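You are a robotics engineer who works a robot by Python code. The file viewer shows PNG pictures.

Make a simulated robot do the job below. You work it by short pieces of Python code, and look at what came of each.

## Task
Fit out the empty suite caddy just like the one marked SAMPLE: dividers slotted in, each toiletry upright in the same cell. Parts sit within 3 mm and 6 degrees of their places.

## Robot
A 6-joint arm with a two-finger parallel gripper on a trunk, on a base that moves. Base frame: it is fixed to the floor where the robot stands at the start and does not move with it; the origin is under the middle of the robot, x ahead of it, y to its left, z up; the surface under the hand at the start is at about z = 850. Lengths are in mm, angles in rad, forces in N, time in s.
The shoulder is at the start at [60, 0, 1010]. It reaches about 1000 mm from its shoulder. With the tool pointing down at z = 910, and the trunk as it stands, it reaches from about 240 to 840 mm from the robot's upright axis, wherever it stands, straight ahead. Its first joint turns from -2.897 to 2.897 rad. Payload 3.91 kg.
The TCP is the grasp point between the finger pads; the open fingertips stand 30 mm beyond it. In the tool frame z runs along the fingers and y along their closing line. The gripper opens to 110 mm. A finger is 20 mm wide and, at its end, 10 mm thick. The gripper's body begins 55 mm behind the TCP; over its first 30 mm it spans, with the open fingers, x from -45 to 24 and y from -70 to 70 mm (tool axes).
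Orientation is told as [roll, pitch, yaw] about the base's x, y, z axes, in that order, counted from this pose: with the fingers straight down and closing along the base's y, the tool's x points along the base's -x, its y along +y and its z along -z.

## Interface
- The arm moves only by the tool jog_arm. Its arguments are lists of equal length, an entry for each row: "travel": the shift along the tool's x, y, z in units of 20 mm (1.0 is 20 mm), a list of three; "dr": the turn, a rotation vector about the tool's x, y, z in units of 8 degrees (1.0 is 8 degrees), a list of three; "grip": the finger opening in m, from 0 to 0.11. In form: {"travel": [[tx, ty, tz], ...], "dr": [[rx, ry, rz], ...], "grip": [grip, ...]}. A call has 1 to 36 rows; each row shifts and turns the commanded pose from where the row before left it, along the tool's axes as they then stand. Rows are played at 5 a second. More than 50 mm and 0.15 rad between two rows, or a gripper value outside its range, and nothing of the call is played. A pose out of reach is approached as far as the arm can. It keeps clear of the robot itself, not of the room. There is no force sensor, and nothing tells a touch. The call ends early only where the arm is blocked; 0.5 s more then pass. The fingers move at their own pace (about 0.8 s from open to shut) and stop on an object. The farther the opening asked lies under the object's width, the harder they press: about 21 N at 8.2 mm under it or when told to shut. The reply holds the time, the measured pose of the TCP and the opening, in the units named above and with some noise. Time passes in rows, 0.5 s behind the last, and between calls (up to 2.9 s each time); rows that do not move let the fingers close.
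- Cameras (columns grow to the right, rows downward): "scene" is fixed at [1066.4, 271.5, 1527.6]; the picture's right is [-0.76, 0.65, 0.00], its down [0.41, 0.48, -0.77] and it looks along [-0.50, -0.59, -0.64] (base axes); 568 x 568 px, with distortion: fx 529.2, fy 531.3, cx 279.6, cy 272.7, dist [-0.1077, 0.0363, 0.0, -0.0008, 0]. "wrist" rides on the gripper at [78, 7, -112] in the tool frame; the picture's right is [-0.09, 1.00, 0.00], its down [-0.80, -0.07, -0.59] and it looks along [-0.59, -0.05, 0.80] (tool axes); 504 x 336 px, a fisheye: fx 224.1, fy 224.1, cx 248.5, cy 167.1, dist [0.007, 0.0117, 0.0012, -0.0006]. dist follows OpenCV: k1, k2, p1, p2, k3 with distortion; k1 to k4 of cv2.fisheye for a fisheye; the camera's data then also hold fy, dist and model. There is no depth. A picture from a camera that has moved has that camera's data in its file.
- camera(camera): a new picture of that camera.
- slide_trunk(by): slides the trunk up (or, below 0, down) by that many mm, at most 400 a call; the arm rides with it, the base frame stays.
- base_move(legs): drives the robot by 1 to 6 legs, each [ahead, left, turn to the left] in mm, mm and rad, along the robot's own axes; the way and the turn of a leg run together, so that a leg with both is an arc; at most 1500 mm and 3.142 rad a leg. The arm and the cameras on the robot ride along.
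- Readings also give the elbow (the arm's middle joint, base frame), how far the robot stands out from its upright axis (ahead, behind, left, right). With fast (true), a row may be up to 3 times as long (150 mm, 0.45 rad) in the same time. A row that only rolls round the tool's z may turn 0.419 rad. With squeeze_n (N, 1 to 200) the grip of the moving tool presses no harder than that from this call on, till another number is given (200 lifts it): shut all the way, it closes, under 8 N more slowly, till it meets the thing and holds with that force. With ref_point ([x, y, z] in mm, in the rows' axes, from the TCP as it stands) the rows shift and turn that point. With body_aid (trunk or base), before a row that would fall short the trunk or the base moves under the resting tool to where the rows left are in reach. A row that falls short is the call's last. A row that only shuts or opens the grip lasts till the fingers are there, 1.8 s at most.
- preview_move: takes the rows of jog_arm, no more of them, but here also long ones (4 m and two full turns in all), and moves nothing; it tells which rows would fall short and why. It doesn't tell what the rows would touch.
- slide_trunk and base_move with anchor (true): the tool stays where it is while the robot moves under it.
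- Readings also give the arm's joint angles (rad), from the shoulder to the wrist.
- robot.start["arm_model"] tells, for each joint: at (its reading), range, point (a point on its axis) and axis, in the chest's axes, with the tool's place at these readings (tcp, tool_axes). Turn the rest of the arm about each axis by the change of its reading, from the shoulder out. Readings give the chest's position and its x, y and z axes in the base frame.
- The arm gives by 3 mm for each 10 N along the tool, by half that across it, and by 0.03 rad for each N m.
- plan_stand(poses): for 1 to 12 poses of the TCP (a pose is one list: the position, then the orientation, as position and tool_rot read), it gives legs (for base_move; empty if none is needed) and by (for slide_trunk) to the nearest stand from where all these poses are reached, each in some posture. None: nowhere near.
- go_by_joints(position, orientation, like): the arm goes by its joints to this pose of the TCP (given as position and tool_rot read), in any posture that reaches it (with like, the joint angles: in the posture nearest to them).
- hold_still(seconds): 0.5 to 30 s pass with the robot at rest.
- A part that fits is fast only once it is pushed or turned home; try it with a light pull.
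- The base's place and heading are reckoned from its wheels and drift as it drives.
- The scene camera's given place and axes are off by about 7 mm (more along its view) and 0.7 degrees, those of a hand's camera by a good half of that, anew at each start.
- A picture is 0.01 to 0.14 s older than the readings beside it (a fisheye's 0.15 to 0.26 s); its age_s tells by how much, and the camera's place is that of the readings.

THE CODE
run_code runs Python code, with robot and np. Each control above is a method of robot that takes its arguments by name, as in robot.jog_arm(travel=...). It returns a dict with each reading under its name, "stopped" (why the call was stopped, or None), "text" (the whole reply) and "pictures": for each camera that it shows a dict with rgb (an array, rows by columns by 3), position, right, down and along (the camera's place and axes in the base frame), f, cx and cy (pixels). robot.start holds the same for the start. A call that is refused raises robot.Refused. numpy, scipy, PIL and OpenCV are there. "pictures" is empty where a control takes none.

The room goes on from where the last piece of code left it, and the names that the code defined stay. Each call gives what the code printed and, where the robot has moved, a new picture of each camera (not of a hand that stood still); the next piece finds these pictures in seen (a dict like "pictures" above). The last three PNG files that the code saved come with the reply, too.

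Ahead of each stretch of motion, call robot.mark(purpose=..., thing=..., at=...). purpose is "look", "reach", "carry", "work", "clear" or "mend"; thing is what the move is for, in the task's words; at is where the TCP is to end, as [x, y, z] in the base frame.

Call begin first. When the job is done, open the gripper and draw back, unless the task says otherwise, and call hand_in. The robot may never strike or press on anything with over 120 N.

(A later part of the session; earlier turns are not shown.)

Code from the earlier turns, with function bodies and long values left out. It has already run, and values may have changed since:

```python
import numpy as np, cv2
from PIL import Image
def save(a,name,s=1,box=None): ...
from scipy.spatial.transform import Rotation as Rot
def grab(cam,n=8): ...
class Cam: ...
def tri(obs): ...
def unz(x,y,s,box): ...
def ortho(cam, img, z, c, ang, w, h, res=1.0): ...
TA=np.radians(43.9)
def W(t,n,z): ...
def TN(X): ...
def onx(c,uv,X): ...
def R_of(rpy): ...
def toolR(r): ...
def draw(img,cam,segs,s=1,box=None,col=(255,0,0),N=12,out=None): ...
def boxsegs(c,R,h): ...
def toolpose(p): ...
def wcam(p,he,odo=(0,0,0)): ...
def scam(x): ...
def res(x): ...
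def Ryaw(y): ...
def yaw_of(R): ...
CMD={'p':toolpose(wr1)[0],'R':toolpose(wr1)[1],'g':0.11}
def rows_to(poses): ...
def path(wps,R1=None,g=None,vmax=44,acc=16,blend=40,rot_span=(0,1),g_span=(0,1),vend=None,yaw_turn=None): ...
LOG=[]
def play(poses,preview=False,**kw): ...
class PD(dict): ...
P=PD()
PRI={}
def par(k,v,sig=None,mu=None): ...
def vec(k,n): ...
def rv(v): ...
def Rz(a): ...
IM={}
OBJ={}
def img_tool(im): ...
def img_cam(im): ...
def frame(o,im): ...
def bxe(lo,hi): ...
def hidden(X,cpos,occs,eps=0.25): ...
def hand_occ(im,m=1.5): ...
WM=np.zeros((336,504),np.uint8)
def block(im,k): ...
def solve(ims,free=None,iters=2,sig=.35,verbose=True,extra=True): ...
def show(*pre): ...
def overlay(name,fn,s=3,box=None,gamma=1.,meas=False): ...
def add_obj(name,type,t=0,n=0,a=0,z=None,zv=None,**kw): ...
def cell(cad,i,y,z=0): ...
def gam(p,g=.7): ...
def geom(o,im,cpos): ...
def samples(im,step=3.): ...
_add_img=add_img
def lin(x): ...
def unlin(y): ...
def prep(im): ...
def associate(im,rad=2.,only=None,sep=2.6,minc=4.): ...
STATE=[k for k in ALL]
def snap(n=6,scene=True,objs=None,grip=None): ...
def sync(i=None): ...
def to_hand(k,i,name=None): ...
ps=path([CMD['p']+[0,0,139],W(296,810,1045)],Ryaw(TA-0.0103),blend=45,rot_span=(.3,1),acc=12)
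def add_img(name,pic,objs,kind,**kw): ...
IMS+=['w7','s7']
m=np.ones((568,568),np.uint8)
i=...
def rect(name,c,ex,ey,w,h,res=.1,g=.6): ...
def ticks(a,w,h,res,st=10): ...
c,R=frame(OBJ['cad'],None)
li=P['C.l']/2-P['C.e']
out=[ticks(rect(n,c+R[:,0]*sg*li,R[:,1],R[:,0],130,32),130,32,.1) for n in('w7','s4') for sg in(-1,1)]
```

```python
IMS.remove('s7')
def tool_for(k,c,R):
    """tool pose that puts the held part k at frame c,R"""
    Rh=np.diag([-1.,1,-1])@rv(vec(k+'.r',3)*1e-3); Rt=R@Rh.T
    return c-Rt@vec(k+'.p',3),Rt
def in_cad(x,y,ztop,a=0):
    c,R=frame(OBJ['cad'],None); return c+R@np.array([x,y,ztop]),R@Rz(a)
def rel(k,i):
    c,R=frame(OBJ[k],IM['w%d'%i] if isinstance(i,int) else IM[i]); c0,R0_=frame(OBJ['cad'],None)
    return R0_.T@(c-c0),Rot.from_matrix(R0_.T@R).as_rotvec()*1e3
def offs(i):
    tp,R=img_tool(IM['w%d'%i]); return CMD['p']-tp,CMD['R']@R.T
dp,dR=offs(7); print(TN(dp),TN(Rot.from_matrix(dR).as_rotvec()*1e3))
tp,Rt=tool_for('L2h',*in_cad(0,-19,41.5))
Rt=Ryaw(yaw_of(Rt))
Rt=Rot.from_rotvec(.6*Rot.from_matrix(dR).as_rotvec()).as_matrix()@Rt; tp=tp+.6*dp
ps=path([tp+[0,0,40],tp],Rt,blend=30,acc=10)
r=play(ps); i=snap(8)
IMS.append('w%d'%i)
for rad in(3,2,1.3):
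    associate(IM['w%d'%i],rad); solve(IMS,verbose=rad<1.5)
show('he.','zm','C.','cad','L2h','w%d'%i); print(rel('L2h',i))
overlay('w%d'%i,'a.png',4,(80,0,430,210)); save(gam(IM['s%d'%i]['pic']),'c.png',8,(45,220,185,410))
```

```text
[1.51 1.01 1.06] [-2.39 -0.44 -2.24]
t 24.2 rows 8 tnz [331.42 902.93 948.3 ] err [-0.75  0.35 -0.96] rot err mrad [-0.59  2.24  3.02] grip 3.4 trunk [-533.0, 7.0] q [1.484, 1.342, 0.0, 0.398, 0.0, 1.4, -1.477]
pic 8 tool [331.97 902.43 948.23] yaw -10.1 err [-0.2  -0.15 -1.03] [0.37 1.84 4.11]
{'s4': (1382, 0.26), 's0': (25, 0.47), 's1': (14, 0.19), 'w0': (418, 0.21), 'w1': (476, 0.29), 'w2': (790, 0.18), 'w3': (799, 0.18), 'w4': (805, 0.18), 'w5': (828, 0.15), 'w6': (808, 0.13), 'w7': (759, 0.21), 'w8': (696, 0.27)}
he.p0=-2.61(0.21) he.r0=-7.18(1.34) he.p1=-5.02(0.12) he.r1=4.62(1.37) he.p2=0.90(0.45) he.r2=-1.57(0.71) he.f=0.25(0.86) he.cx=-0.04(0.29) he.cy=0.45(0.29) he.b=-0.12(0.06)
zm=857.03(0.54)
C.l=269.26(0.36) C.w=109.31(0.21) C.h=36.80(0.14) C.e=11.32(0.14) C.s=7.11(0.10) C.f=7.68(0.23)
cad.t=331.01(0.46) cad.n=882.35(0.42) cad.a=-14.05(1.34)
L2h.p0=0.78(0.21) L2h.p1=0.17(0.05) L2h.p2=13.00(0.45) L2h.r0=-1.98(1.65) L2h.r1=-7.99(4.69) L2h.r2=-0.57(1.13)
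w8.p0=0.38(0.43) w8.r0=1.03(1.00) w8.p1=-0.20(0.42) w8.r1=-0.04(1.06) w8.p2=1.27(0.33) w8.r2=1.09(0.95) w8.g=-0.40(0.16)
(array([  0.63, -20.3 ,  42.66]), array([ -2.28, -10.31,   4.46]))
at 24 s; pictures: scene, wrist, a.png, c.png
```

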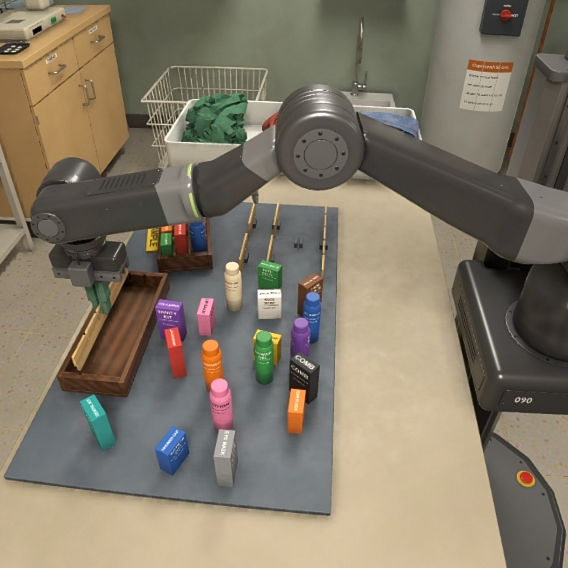

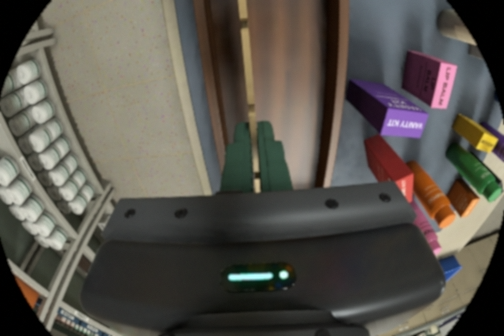

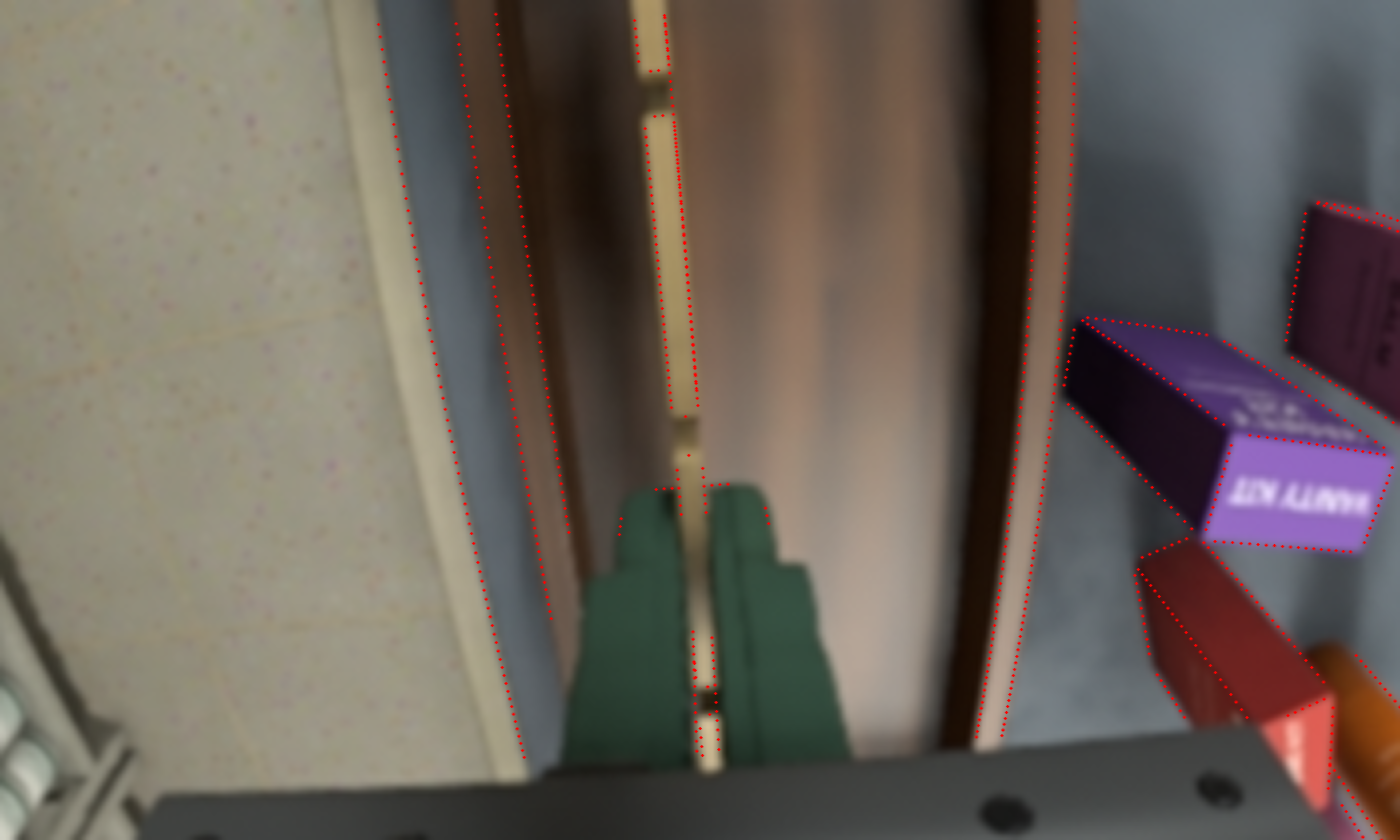

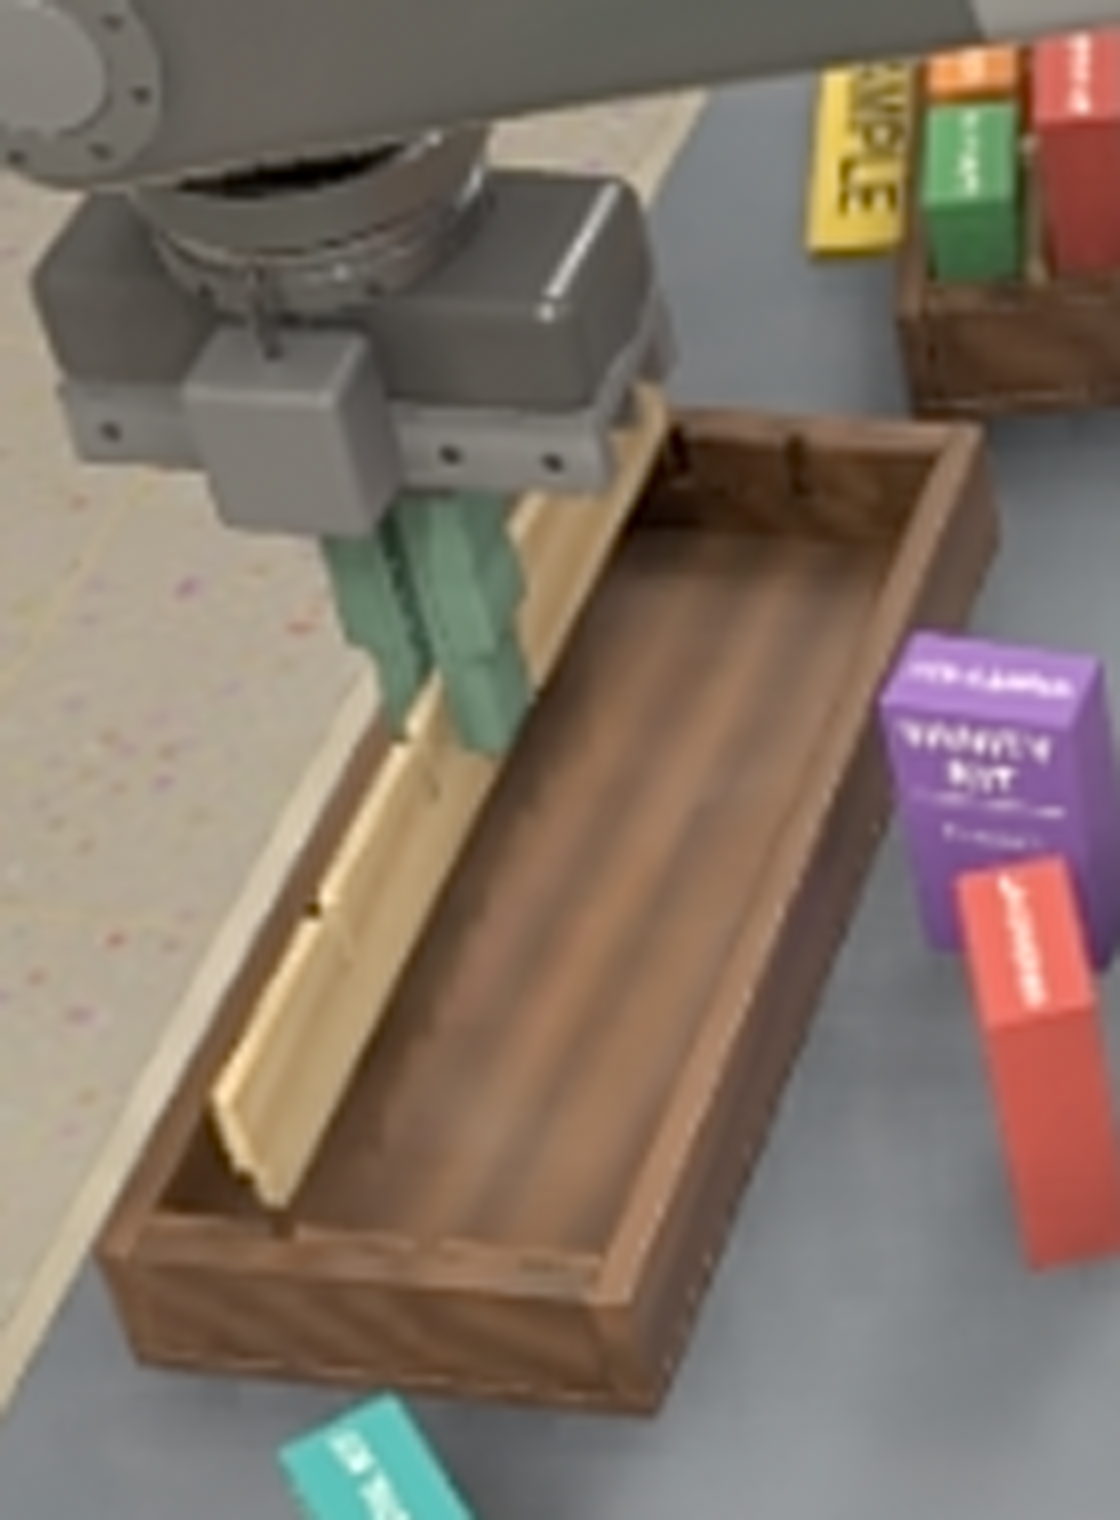

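```python
IM['s8']['objs']=['L2h','F','cad','purple','red','teal','mat']
m=np.ones((568,568),np.uint8); m[:272,:140]=0; m[:290,:124]=0; IM['s8']['mask']=m
for rad in(2,1.3):
    associate(IM['s8'],rad); solve(['s8'],free=lambda k:k.startswith('s8.'))
show('s8'); print(rel('L2h','s8'))
c,R=frame(OBJ['L2h'],IM['s8'])
a=ticks(rect('s8',c+R@np.array([105,2,-20]),R[:,0],-R[:,2],70,60,.1,.8),70,60,.1)
c7,R7=frame(OBJ['L2h'],IM['s7'])
b=ticks(rect('s7',c7+R7@np.array([105,2,-20]),R7[:,0],-R7[:,2],70,60,.1,.8),70,60,.1)
Image.fromarray(np.concatenate([a,b],1)).save('a.png')
c,R=frame(OBJ['cad'],None)
a=ticks(rect('s4',c+R@np.array([-123,0,-15]),R[:,1],-R[:,2],120,50,.1,.5),120,50,.1)
b=ticks(rect('w7',c+R@np.array([123,0,-15]),R[:,1],-R[:,2],120,50,.1,.4),120,50,.1)
Image.fromarray(np.concatenate([a,b],0)).save('b.png')
a=ticks(rect('w8',c+R@np.array([-20,0,0]),R[:,1],R[:,0],140,140,.1,.6),140,140,.1)
Image.fromarray(a).save('c.png')
```

```text
{'s8': (618, 0.23)}
{'s8': (613, 0.23)}
s8.p0=1.63(0.27) s8.r0=-0.64(1.46) s8.p1=0.32(0.51) s8.r1=0.31(1.46) s8.p2=-0.77(0.49) s8.r2=0.54(1.31) s8.g=0.10(0.29)
(array([  1.88, -20.79,  40.63]), array([-3.26, -8.92,  3.92]))
at 24 s; pictures: a.png, b.png, c.png
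```

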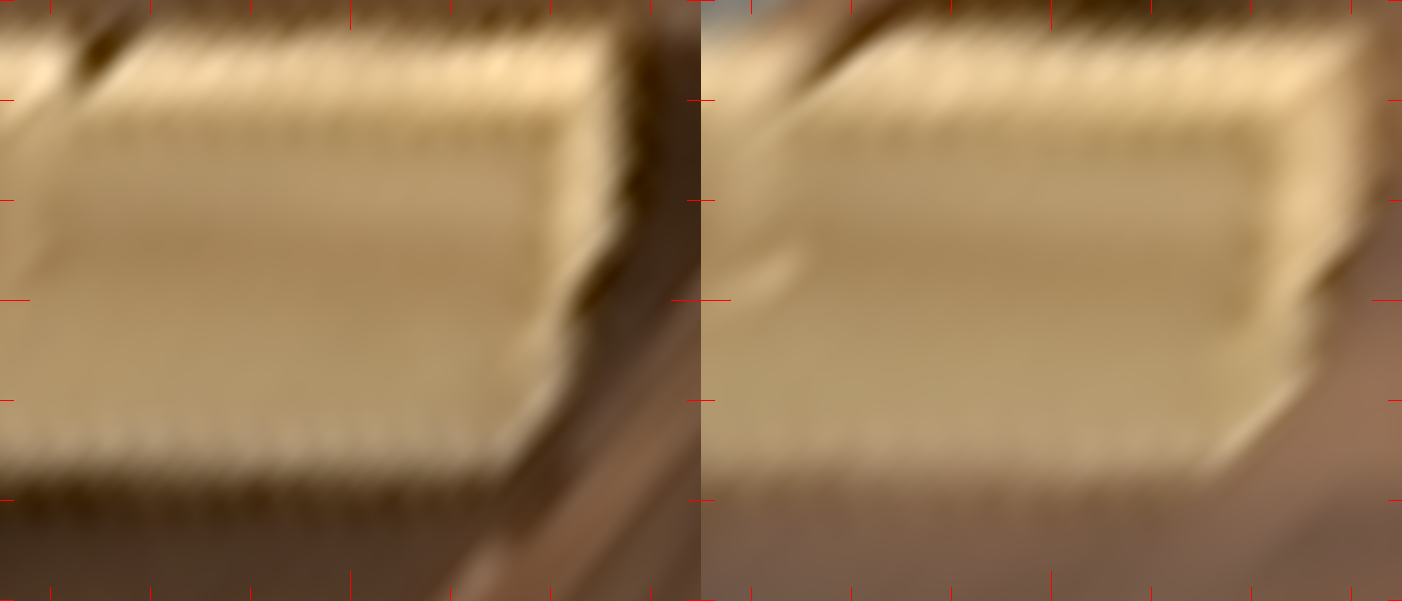

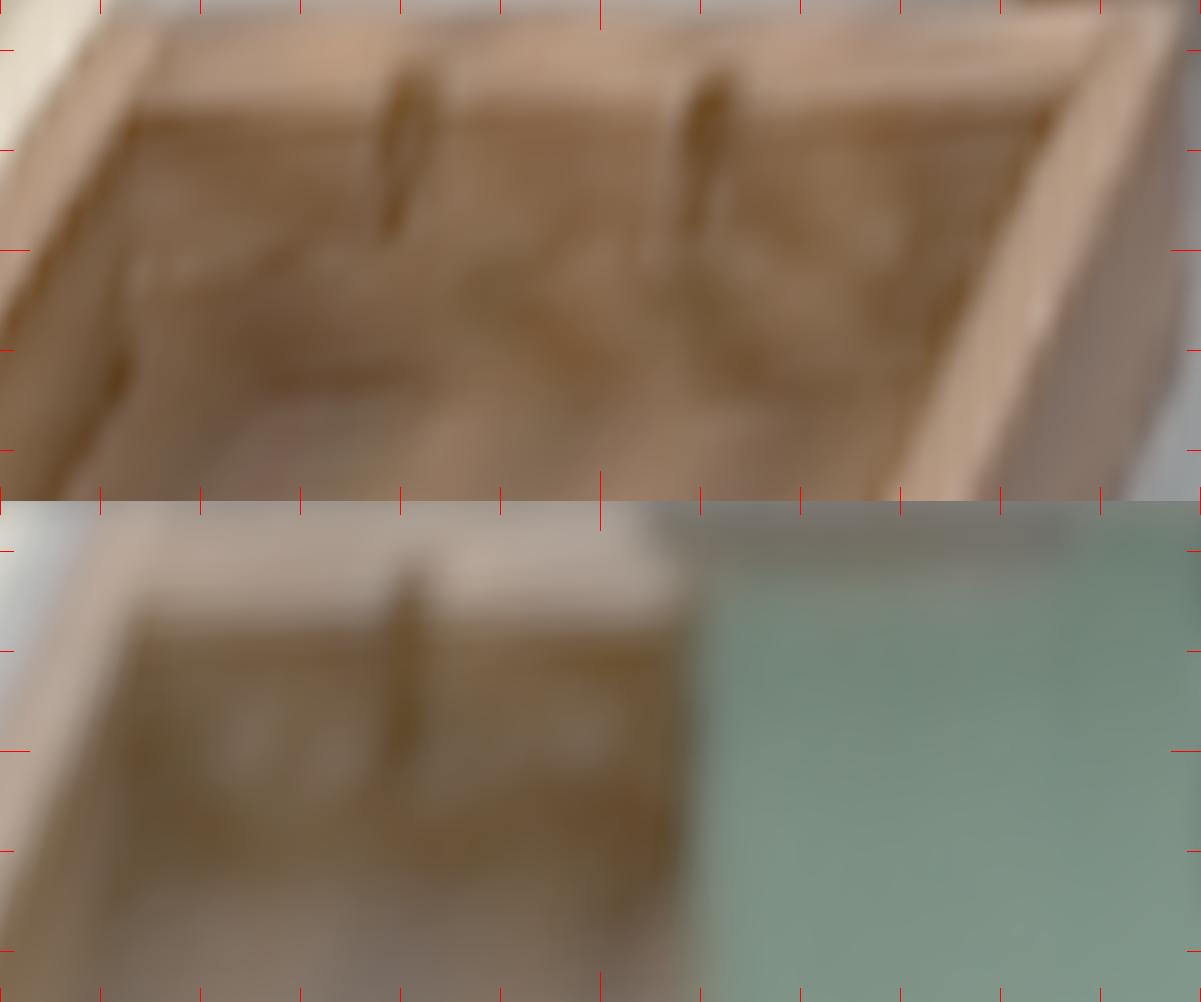

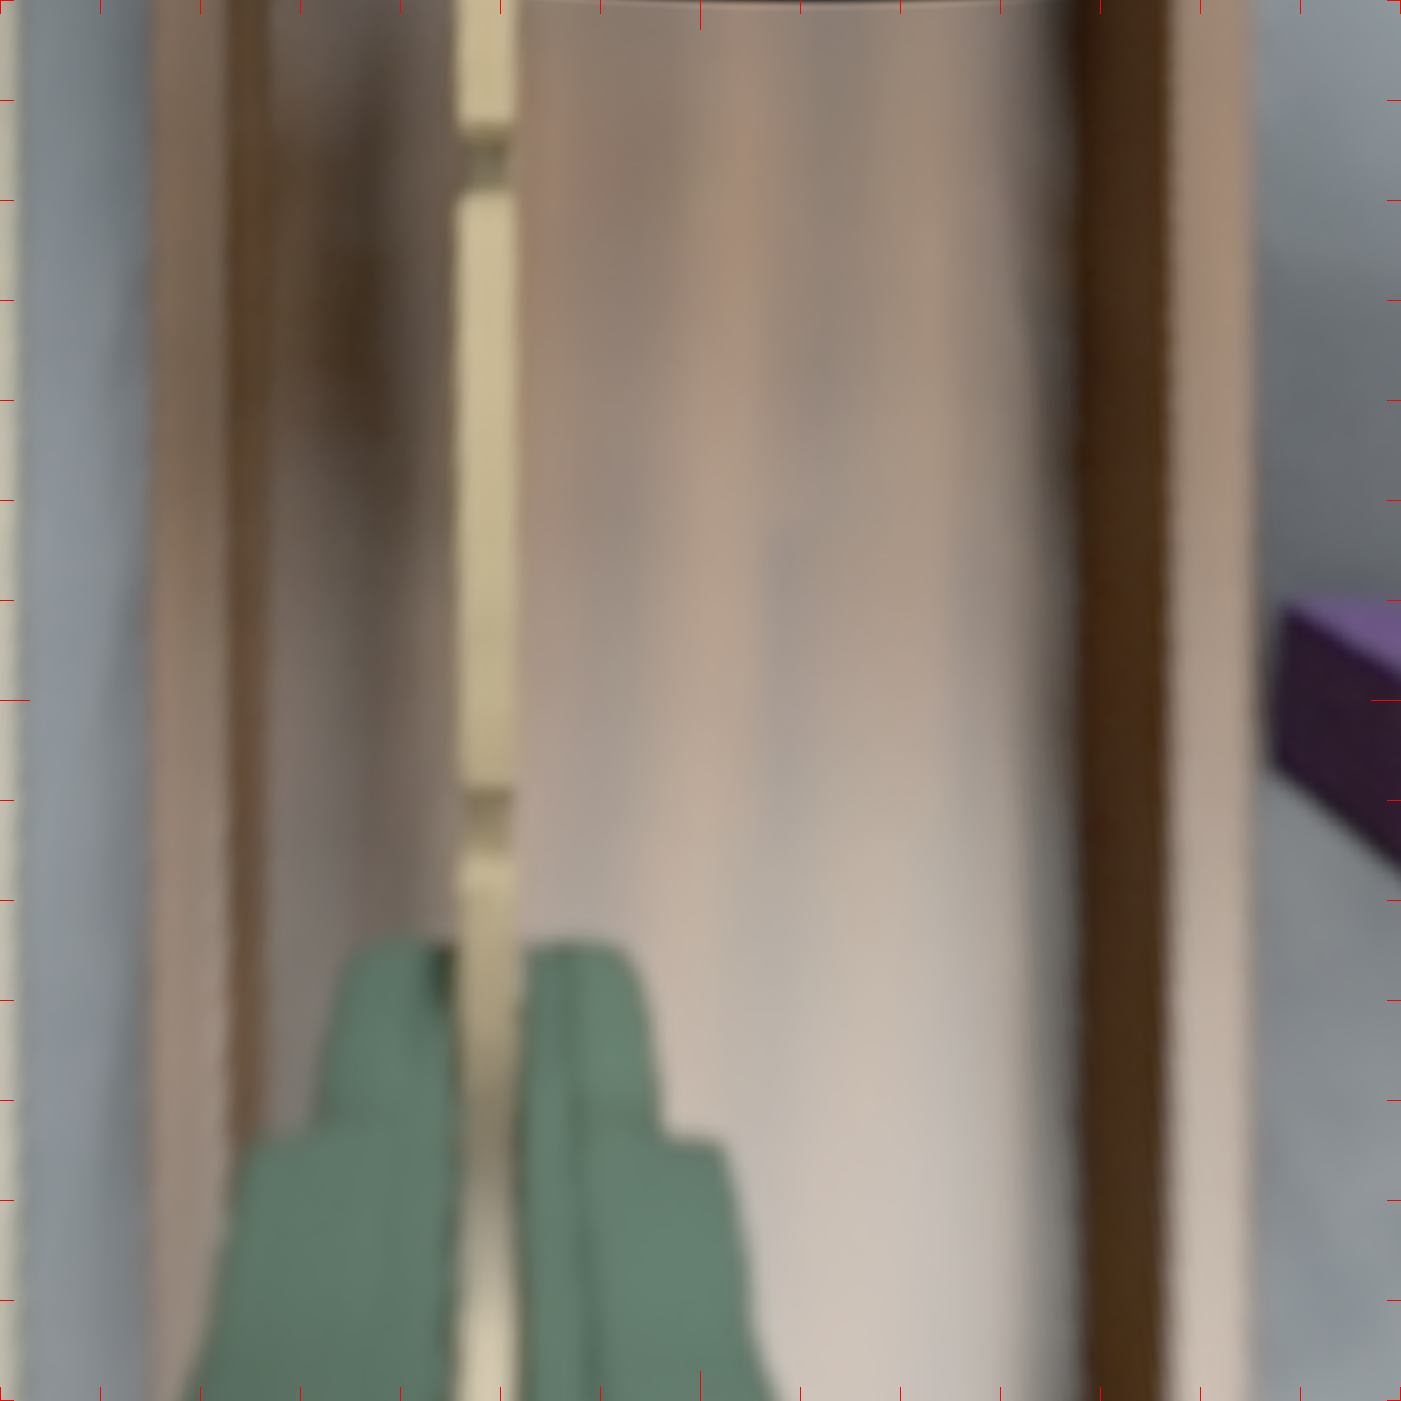

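```python
def img_tool(im):
    tp,R=im['tp'],im['tR']; k=im.get('pn',im['name'])
    tp=tp+vec(k+'.p',3); R=rv(vec(k+'.r',3)*1e-3)@R
    if im['odo']:
        o=vec(im['odo'],3); Q=Rz(o[2]*1e-3); tp=Q@tp+np.array([o[0],o[1],0]); R=Q@R
    return tp,R
for k,im in IM.items():
    if k[0]=='s' and 'w'+k[1:] in IM: im['pn']='w'+k[1:]
par('L.l2',244,1.5);par('L.ht',22,0); PRI['L.d']=(18,0);P['L.d']=18
_geom2=geom
def geom(o,im,cpos):
    if o['type']!='long': return _geom2(o,im,cpos)
    c,R=frame(o,im); E=[];B=[]
    l,w,h,s,g,dp,l2,ht=P['L.l']/2,P['L.w']/2,P['L.h'],P['L.s'],P['L.g']/2,P['L.d'],P['L.l2']/2,P['L.ht']
    xs=[-l]+[k*s+e*g for k in(-1.5,-.5,.5,1.5) for e in(-1,1)]+[l]
    for a,b in zip(xs[::2],xs[1::2]):
        B.append(((a,-w,-dp-1),(b,w,0))); E+=[((a,-w,0),(b,-w,0)),((a,w,0),(b,w,0)),((a,-w,0),(a,w,0)),((b,-w,0),(b,w,0))]
    B+=[((-l,-w,-ht),(l,w,-dp)),((-l2,-w,-h),(l2,w,-dp))]
    for y in(-w,w):
        E+=[((-l2,y,-h),(-18,y,-h)),((18,y,-h),(l2,y,-h))]
        for sg in(-1,1): E+=[((sg*l,y,0),(sg*l,y,-ht)),((sg*l2,y,-ht-3),(sg*l2,y,-h))]
    return np.array(E,float)@R.T+c,(c,R,B,[])
IM['s7']['objs']=['L2h','F']
for k,v in(('C.s',8),('C.w',110)): PRI[k]=(v,.1)
IMS+=['s7','s8']
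for rad in(2,1.5,1.2):
    for i in IMS: associate(IM[i],rad)
    solve(IMS,verbose=rad<1.3)
show('sc.','he.','zm','L.','C.','cad','L2h','w7','w8'); print(rel('L2h',8))
overlay('s8','a.png',10,(50,255,180,405))
```

```text
{'s4': (1386, 0.24), 's0': (24, 0.47), 's1': (14, 0.22), 'w0': (416, 0.22), 'w1': (474, 0.29), 'w2': (786, 0.17), 'w3': (798, 0.17), 'w4': (807, 0.18), 'w5': (832, 0.13), 'w6': (814, 0.12), 'w7': (758, 0.23), 'w8': (692, 0.24), 's7': (26, 0.77), 's8': (608, 0.22)}
sc.p0=9.54(1.15) sc.r0=7.00(0.91) sc.p1=-2.36(1.25) sc.r1=15.89(1.16) sc.p2=4.56(1.18) sc.r2=2.03(0.72) sc.f=-3.19(1.52) sc.cx=-0.20(0.38) sc.cy=0.22(0.39) sc.b=0.09(0.05)
he.p0=-2.50(0.21) he.r0=-7.16(1.33) he.p1=-4.99(0.12) he.r1=4.75(1.35) he.p2=0.82(0.44) he.r2=-1.15(0.71) he.f=0.87(0.75) he.cx=0.03(0.27) he.cy=0.56(0.29) he.b=-0.12(0.06)
zm=856.95(0.52)
L.l=251.96(0.59) L.w=3.87(0.03) L.h=36.47(0.35) L.s=49.85(0.08) L.g=6.27(0.09) L.d=18.00(0.00) L.z=35.94(0.33) L.l2=243.84(1.25) L.ht=22.00(0.00)
C.l=269.15(0.31) C.w=109.94(0.09) C.h=36.62(0.13) C.e=11.27(0.13) C.s=7.74(0.07) C.f=7.73(0.22)
cad.t=330.74(0.44) cad.n=882.63(0.40) cad.a=-14.42(1.27)
L2h.p0=1.21(0.18) L2h.p1=0.19(0.05) L2h.p2=12.29(0.43) L2h.r0=-2.52(1.59) L2h.r1=-5.81(3.21) L2h.r2=-1.08(1.12)
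w7.p0=-1.63(0.37) w7.r0=0.47(0.93) w7.p1=0.50(0.38) w7.r1=1.30(0.91) w7.p2=-0.45(0.30) w7.r2=-0.14(0.82) w7.g=-0.40(0.16)
w8.p0=0.40(0.40) w8.r0=2.67(0.95) w8.p1=-0.04(0.42) w8.r1=0.31(1.02) w8.p2=0.66(0.32) w8.r2=1.92(0.93) w8.g=-0.39(0.16)
(array([  0.61, -19.89,  43.03]), array([-1.39, -9.01,  5.15]))
at 24 s; pictures: a.png
```

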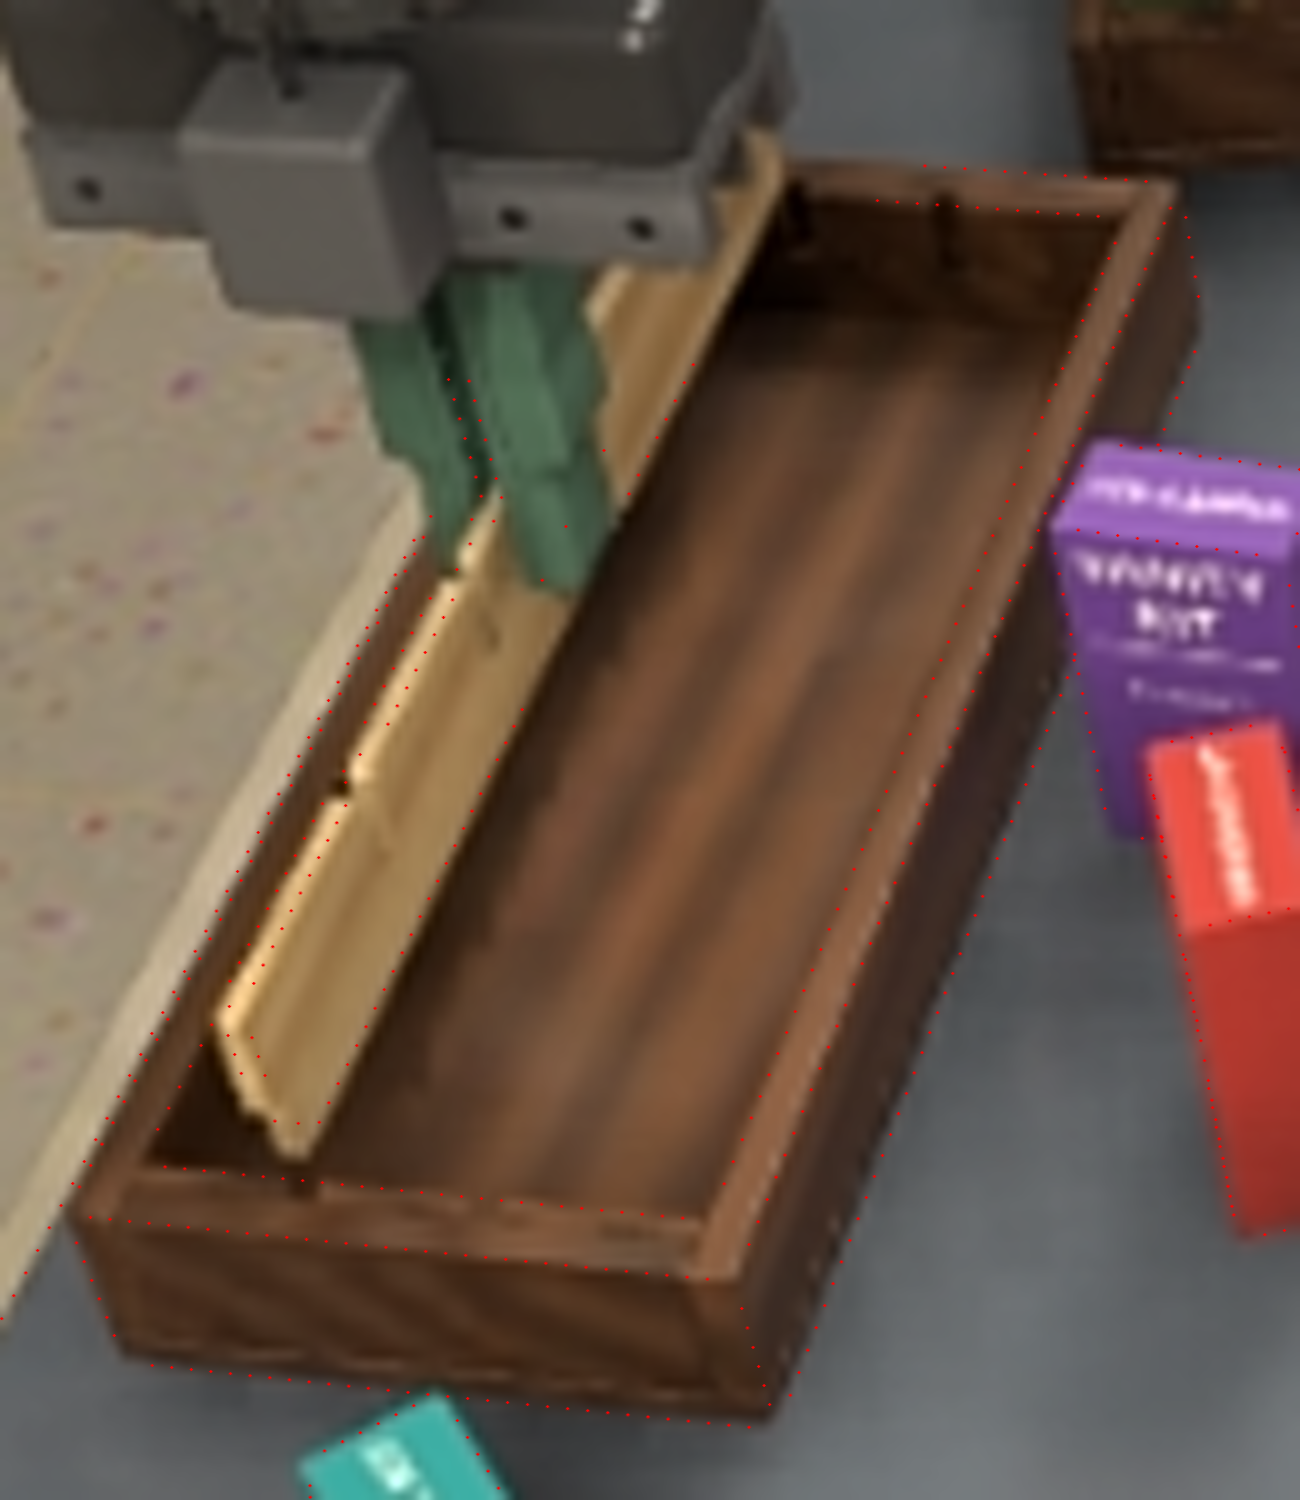

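```python
def nudge(k,i,x,y,z,a=0,gain_tilt=.6):
    """commanded pose that brings held part k from where picture i shows it to (x,y,z) in the caddy"""
    tp0,R0_=img_tool(IM['w%d'%i]); tp,Rt=tool_for(k,*in_cad(x,y,z,a))
    w=Rot.from_matrix(Rt@R0_.T).as_rotvec(); w[:2]*=gain_tilt; Q=rv(w)
    c,_=in_cad(x,y,z,a); tp=c-Q@R0_@vec(k+'.p',3)
    return CMD['p']+tp-tp0,Q@CMD['R']
def look(n=6,fit=None,scene=True,rads=(2.5,1.3)):
    i=snap(n,scene); nm='w%d'%i
    for rad in rads:
        associate(IM[nm],rad); solve([nm],free=lambda k:k.startswith(nm+'.') or (fit is not None and any(k.startswith(f+'.') for f in fit)),verbose=rad==rads[-1])
    tp,R=img_tool(IM[nm]); print(' true tool',TN(tp),'true-cmd',TN(tp-CMD['p']),TN(Rot.from_matrix(R@CMD['R'].T).as_rotvec()*1e3))
    TRK.append((i,dict(CMD),tp,R,LOG[-1][1]['joint angles']))
    return i
TRK=[]
tp,Rt=nudge('L2h',8,0,-19,26)
ps=path([tp+[0,0,13],tp],Rt,blend=4,acc=4,rot_span=(0,.4))
r=play(ps); i=look(); print(rel('L2h',i))
overlay('w%d'%i,'a.png',4,(80,0,430,210)); save(gam(IM['s%d'%i]['pic']),'c.png',8,(45,240,185,410))
```

```text
t 25.5 rows 5 tnz [331.42 903.07 931.4 ] err [-0.22  1.37 -0.82] rot err mrad [-0.35 -1.36  1.17] grip 3.4 trunk [-533.0, 7.0] q [1.482, 1.361, 0.0, 0.405, -0.007, 1.372, -1.464]
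pic 9 tool [331.86 903.04 932.17] yaw -19.7 err [ 0.22  1.33 -0.05] [-0.06  0.12 -0.36]
{'w9': (696, 0.28)}
 true tool [331.6  902.23 932.77] true-cmd [-0.04  0.53  0.54] [0.57 0.55 1.9 ]
(array([ -0.12, -19.4 ,  26.91]), array([-2.56, -0.69, -4.11]))
at 26 s; pictures: scene, wrist, a.png, c.png
```

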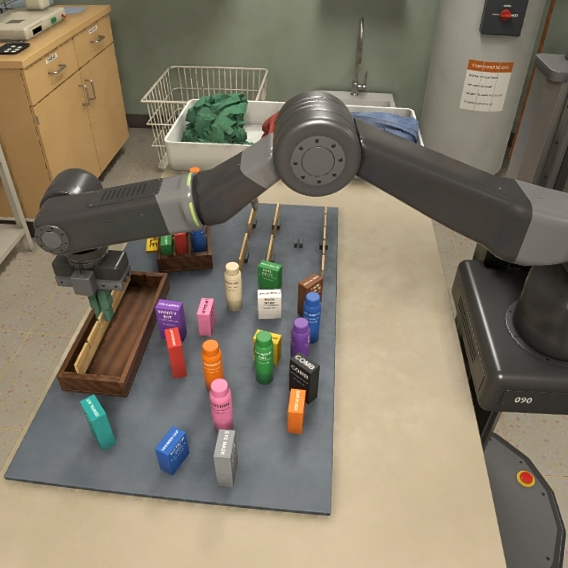

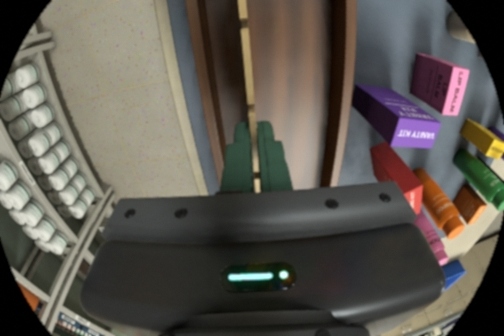

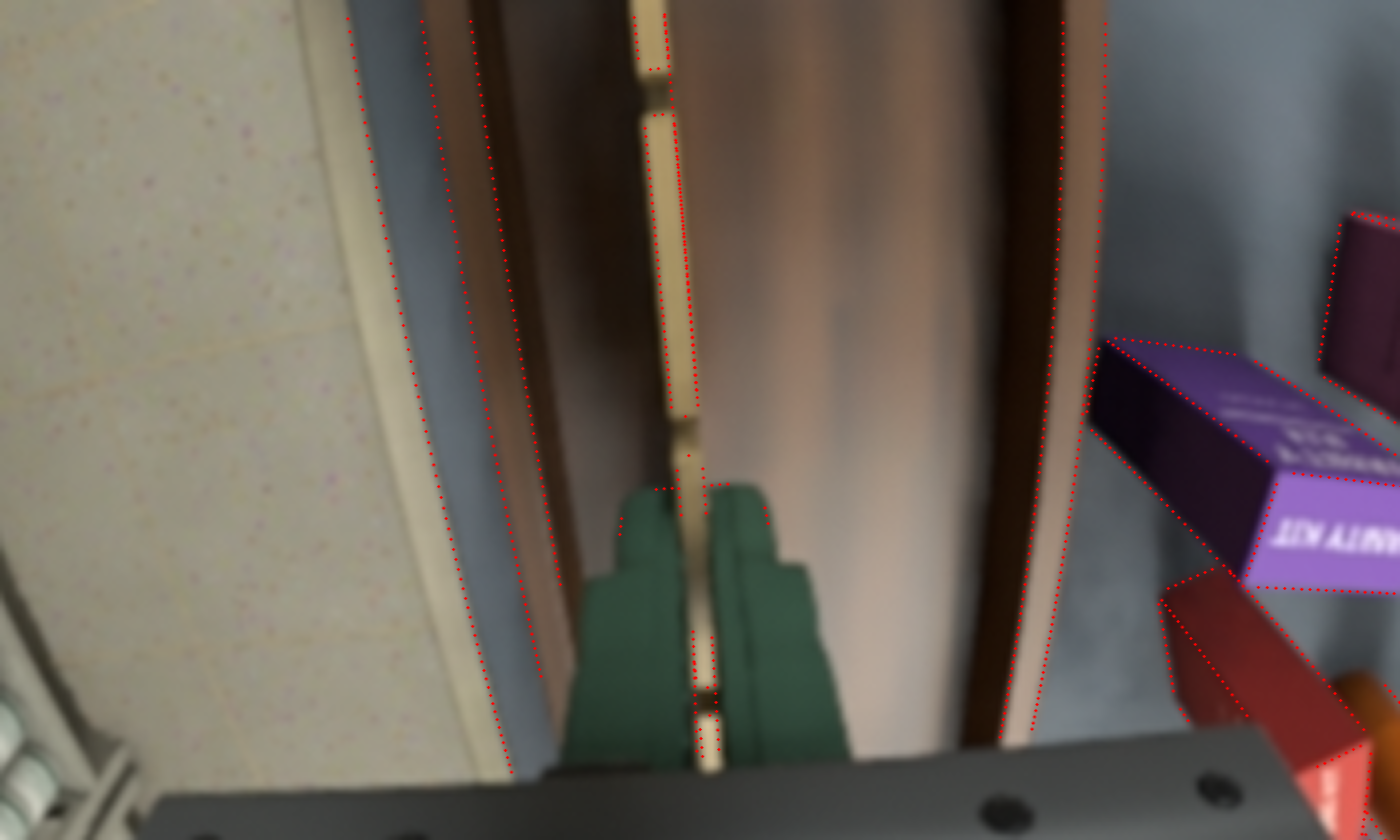

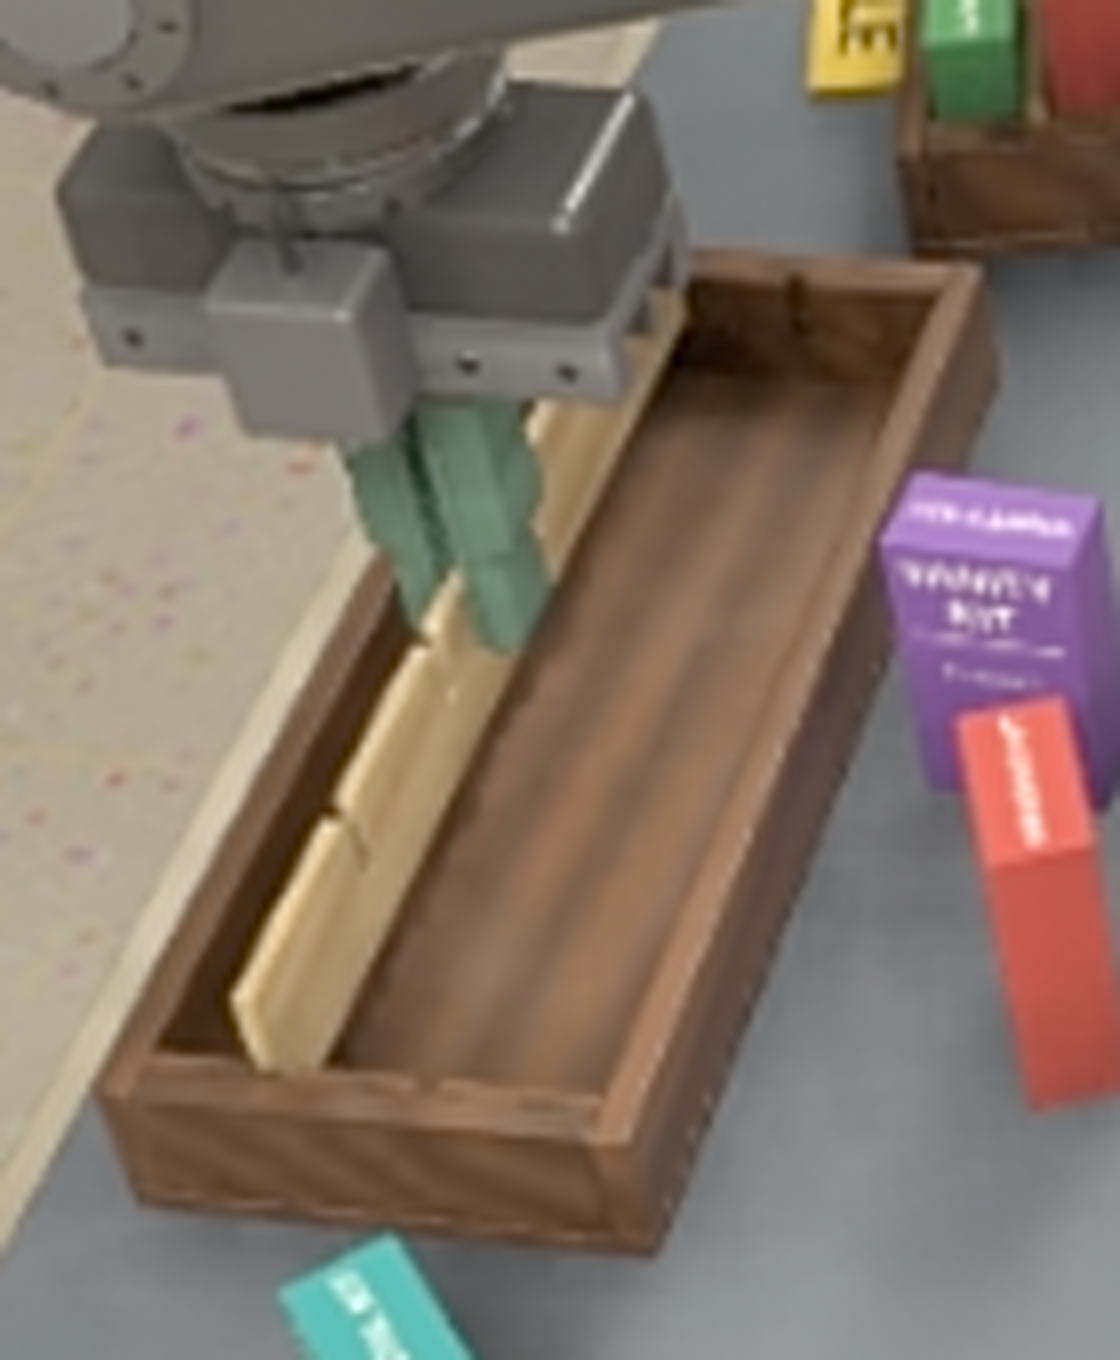

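```python
tp,Rt=nudge('L2h',9,0,-19,6.5,gain_tilt=0)
ps=path([tp+[0,0,17.5],tp],Rt,blend=2,acc=3,vmax=5,rot_span=(0,.15))
r=play(ps); i=look(); print(rel('L2h',i))
overlay('w%d'%i,'a.png',4,(80,0,430,210)); save(gam(IM['s%d'%i]['pic']),'c.png',8,(45,240,185,410))
```

```text
t 27.0 rows 6 tnz [332.39 902.06 914.3 ] err [0.62 0.76 2.49] rot err mrad [-4.4   1.59  3.08] grip 3.4 trunk [-533.0, 7.0] q [1.484, 1.379, 0.0, 0.419, -0.005, 1.34, -1.473]
pic 10 tool [332.19 901.19 914.45] yaw -11.7 err [ 0.42 -0.11  2.64] [-3.56  4.55  3.54]
{'w10': (677, 0.3)}
 true tool [331.52 901.47 914.04] true-cmd [-0.25  0.17  2.23] [-2.16  4.69  5.55]
(array([ -0.17, -18.68,   8.18]), array([-5.23, -4.89,  3.64]))
at 27 s; pictures: scene, wrist, a.png, c.png
```

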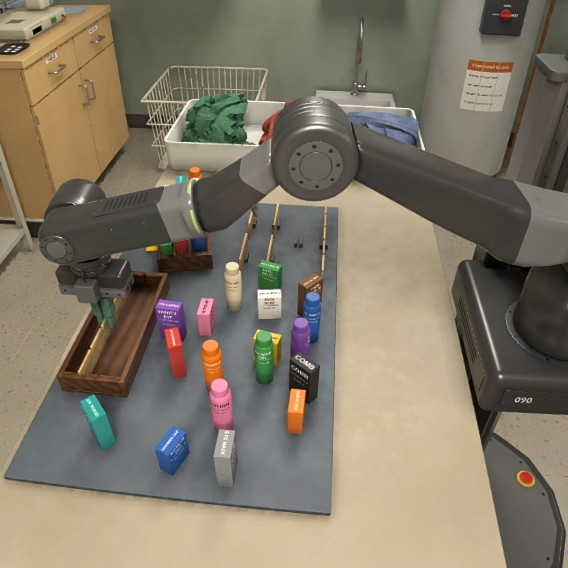

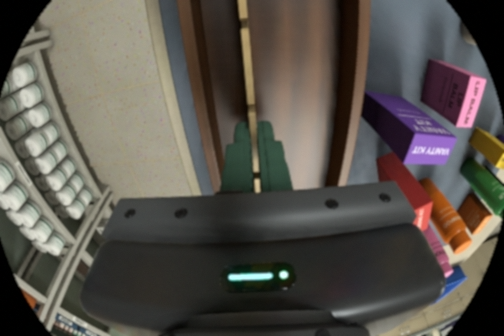

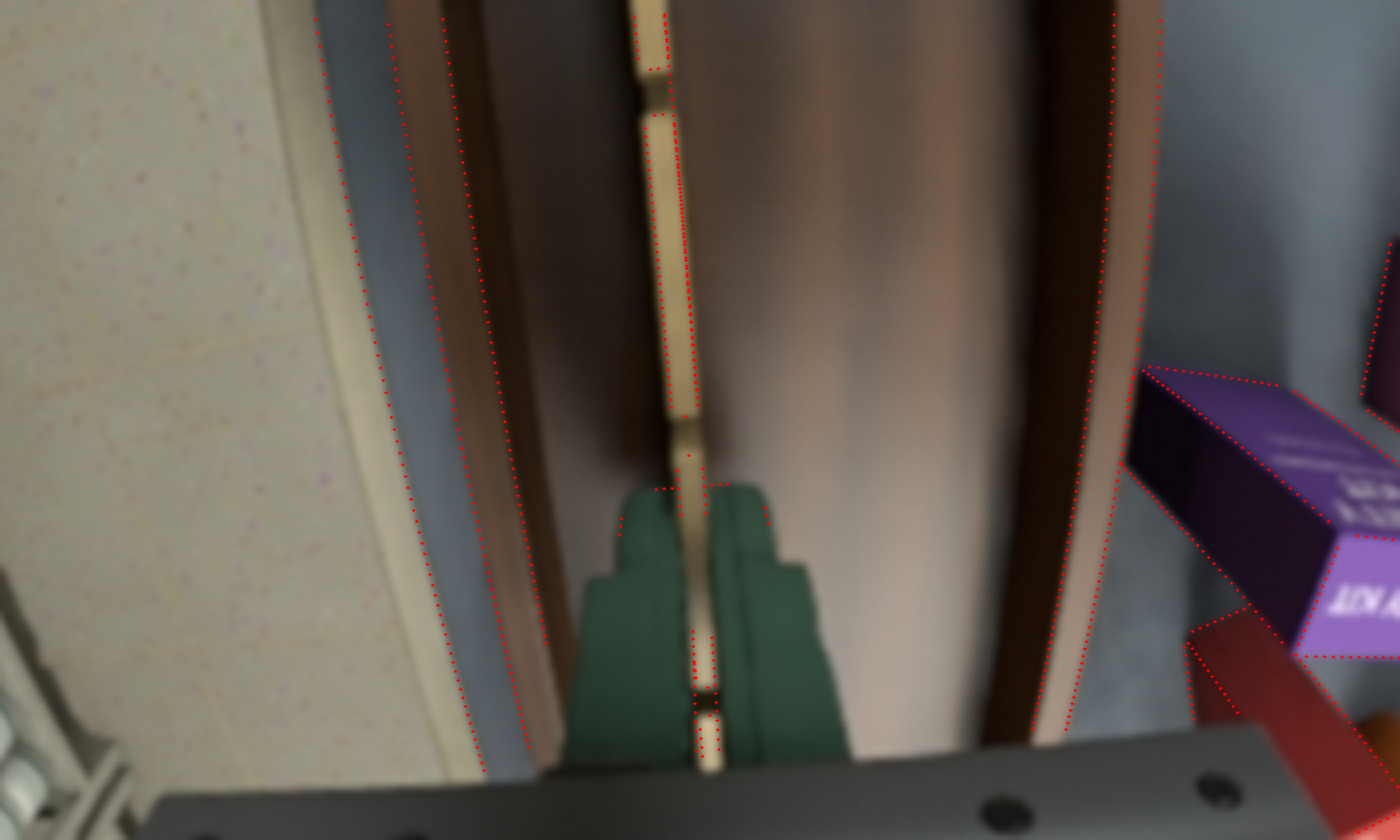

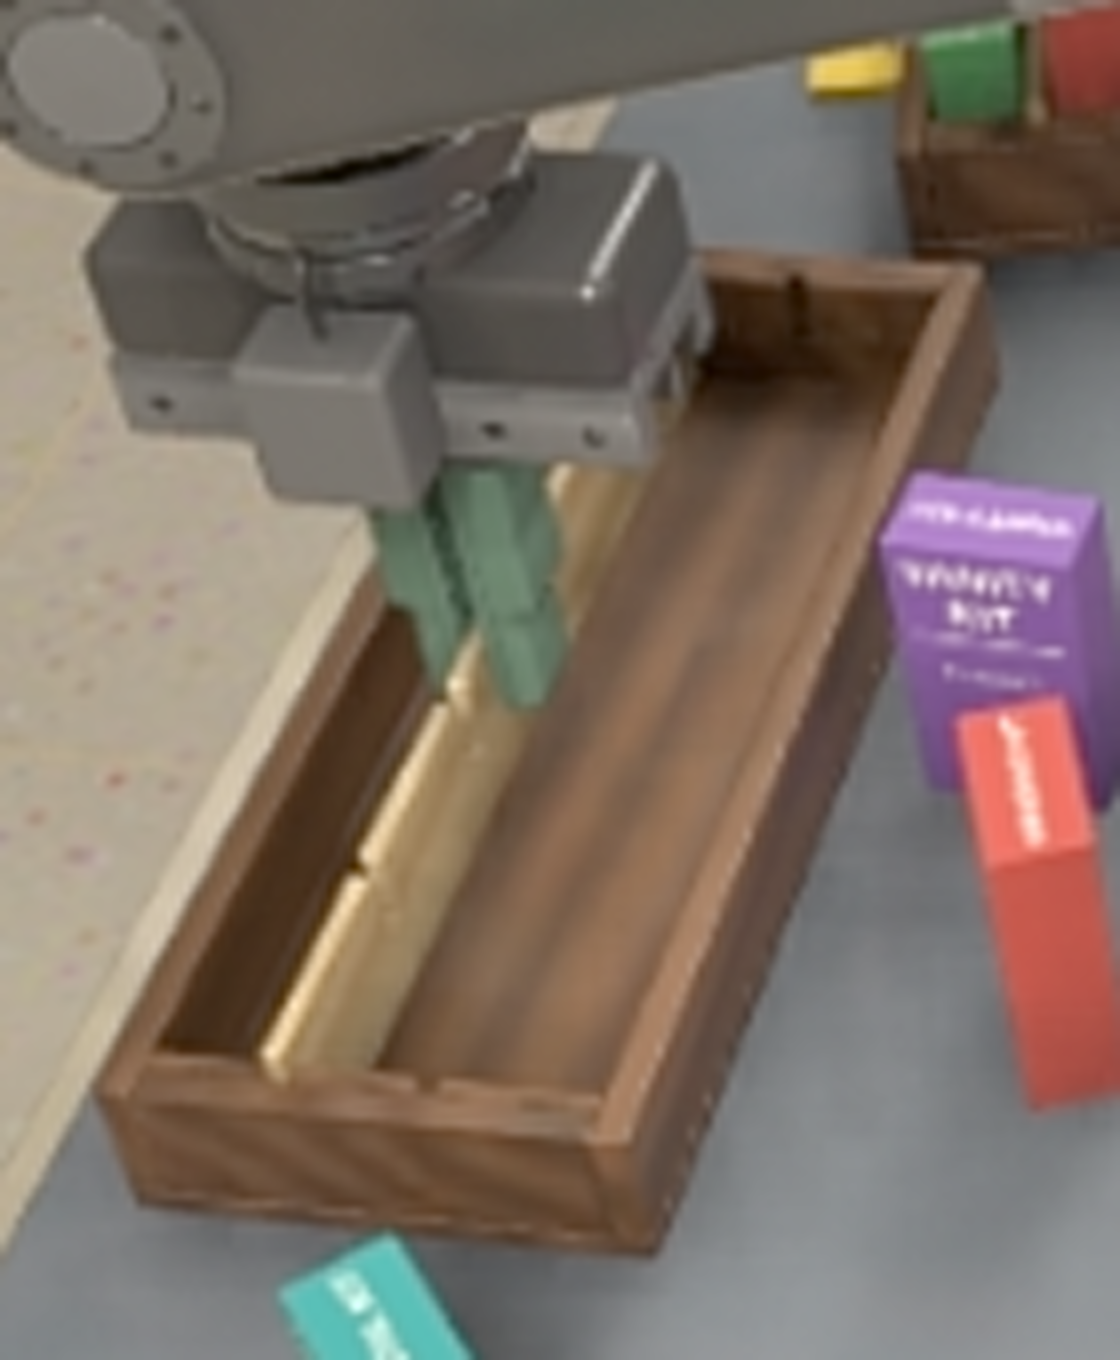

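```python
robot.mark(purpose="work",thing="press the first long divider home and try it with a light pull",at=list(CMD['p']))
p,R,g=CMD['p'].copy(),CMD['R'],CMD['g']
r=play([(p+[0,0,-1.5],R,g),(p+[0,0,-3],R,g)]); i=look(fit=['L2h']); print(rel('L2h',i)); show('L2h')
r=play([(p+[0,0,1],R,g),(p+[0,0,5],R,g)]); i=look(); print(rel('L2h',i))
save(gam(IM['s%d'%i]['pic']),'c.png',8,(45,240,185,410))
```

```text
t 27.6 rows 2 tnz [332.47 902.27 914.3 ] err [0.7  0.97 5.49] rot err mrad [-3.4   1.6   3.07] grip 3.4 trunk [-533.0, 7.0] q [1.484, 1.381, 0.0, 0.415, -0.005, 1.344, -1.473]
pic 11 tool [332.25 901.43 914.37] yaw -11.6 err [0.48 0.13 5.56] [-2.1   3.76  3.7 ]
{'w11': (681, 0.3)}
 true tool [331.53 901.53 913.94] true-cmd [-0.24  0.23  5.13] [-1.28  4.43  5.65]
(array([  0.05, -18.81,   7.63]), array([-3.01, -2.03,  2.17]))
L2h.p0=1.00(0.15) L2h.p1=0.11(0.07) L2h.p2=12.74(0.35) L2h.r0=-1.17(2.35) L2h.r1=-3.23(5.41) L2h.r2=-2.65(1.31)
t 28.3 rows 2 tnz [331.04 901.74 916.3 ] err [-0.73  0.43 -0.51] rot err mrad [-3.37 -0.39  3.08] grip 3.4 trunk [-533.0, 7.0] q [1.482, 1.375, 0.0, 0.419, -0.007, 1.344, -1.473]
pic 12 tool [331.62 902.53 916.88] yaw -13.1 err [-0.15  1.23  0.06] [-1.28 -0.    2.12]
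{'w12': (676, 0.33)}
 true tool [331.34 901.42 914.26] true-cmd [-0.43  0.12 -2.55] [-0.65  2.41  4.92]
(array([ -0.17, -18.69,   7.95]), array([-2.41, -0.  ,  1.44]))
at 28 s; pictures: scene, wrist, c.png
```

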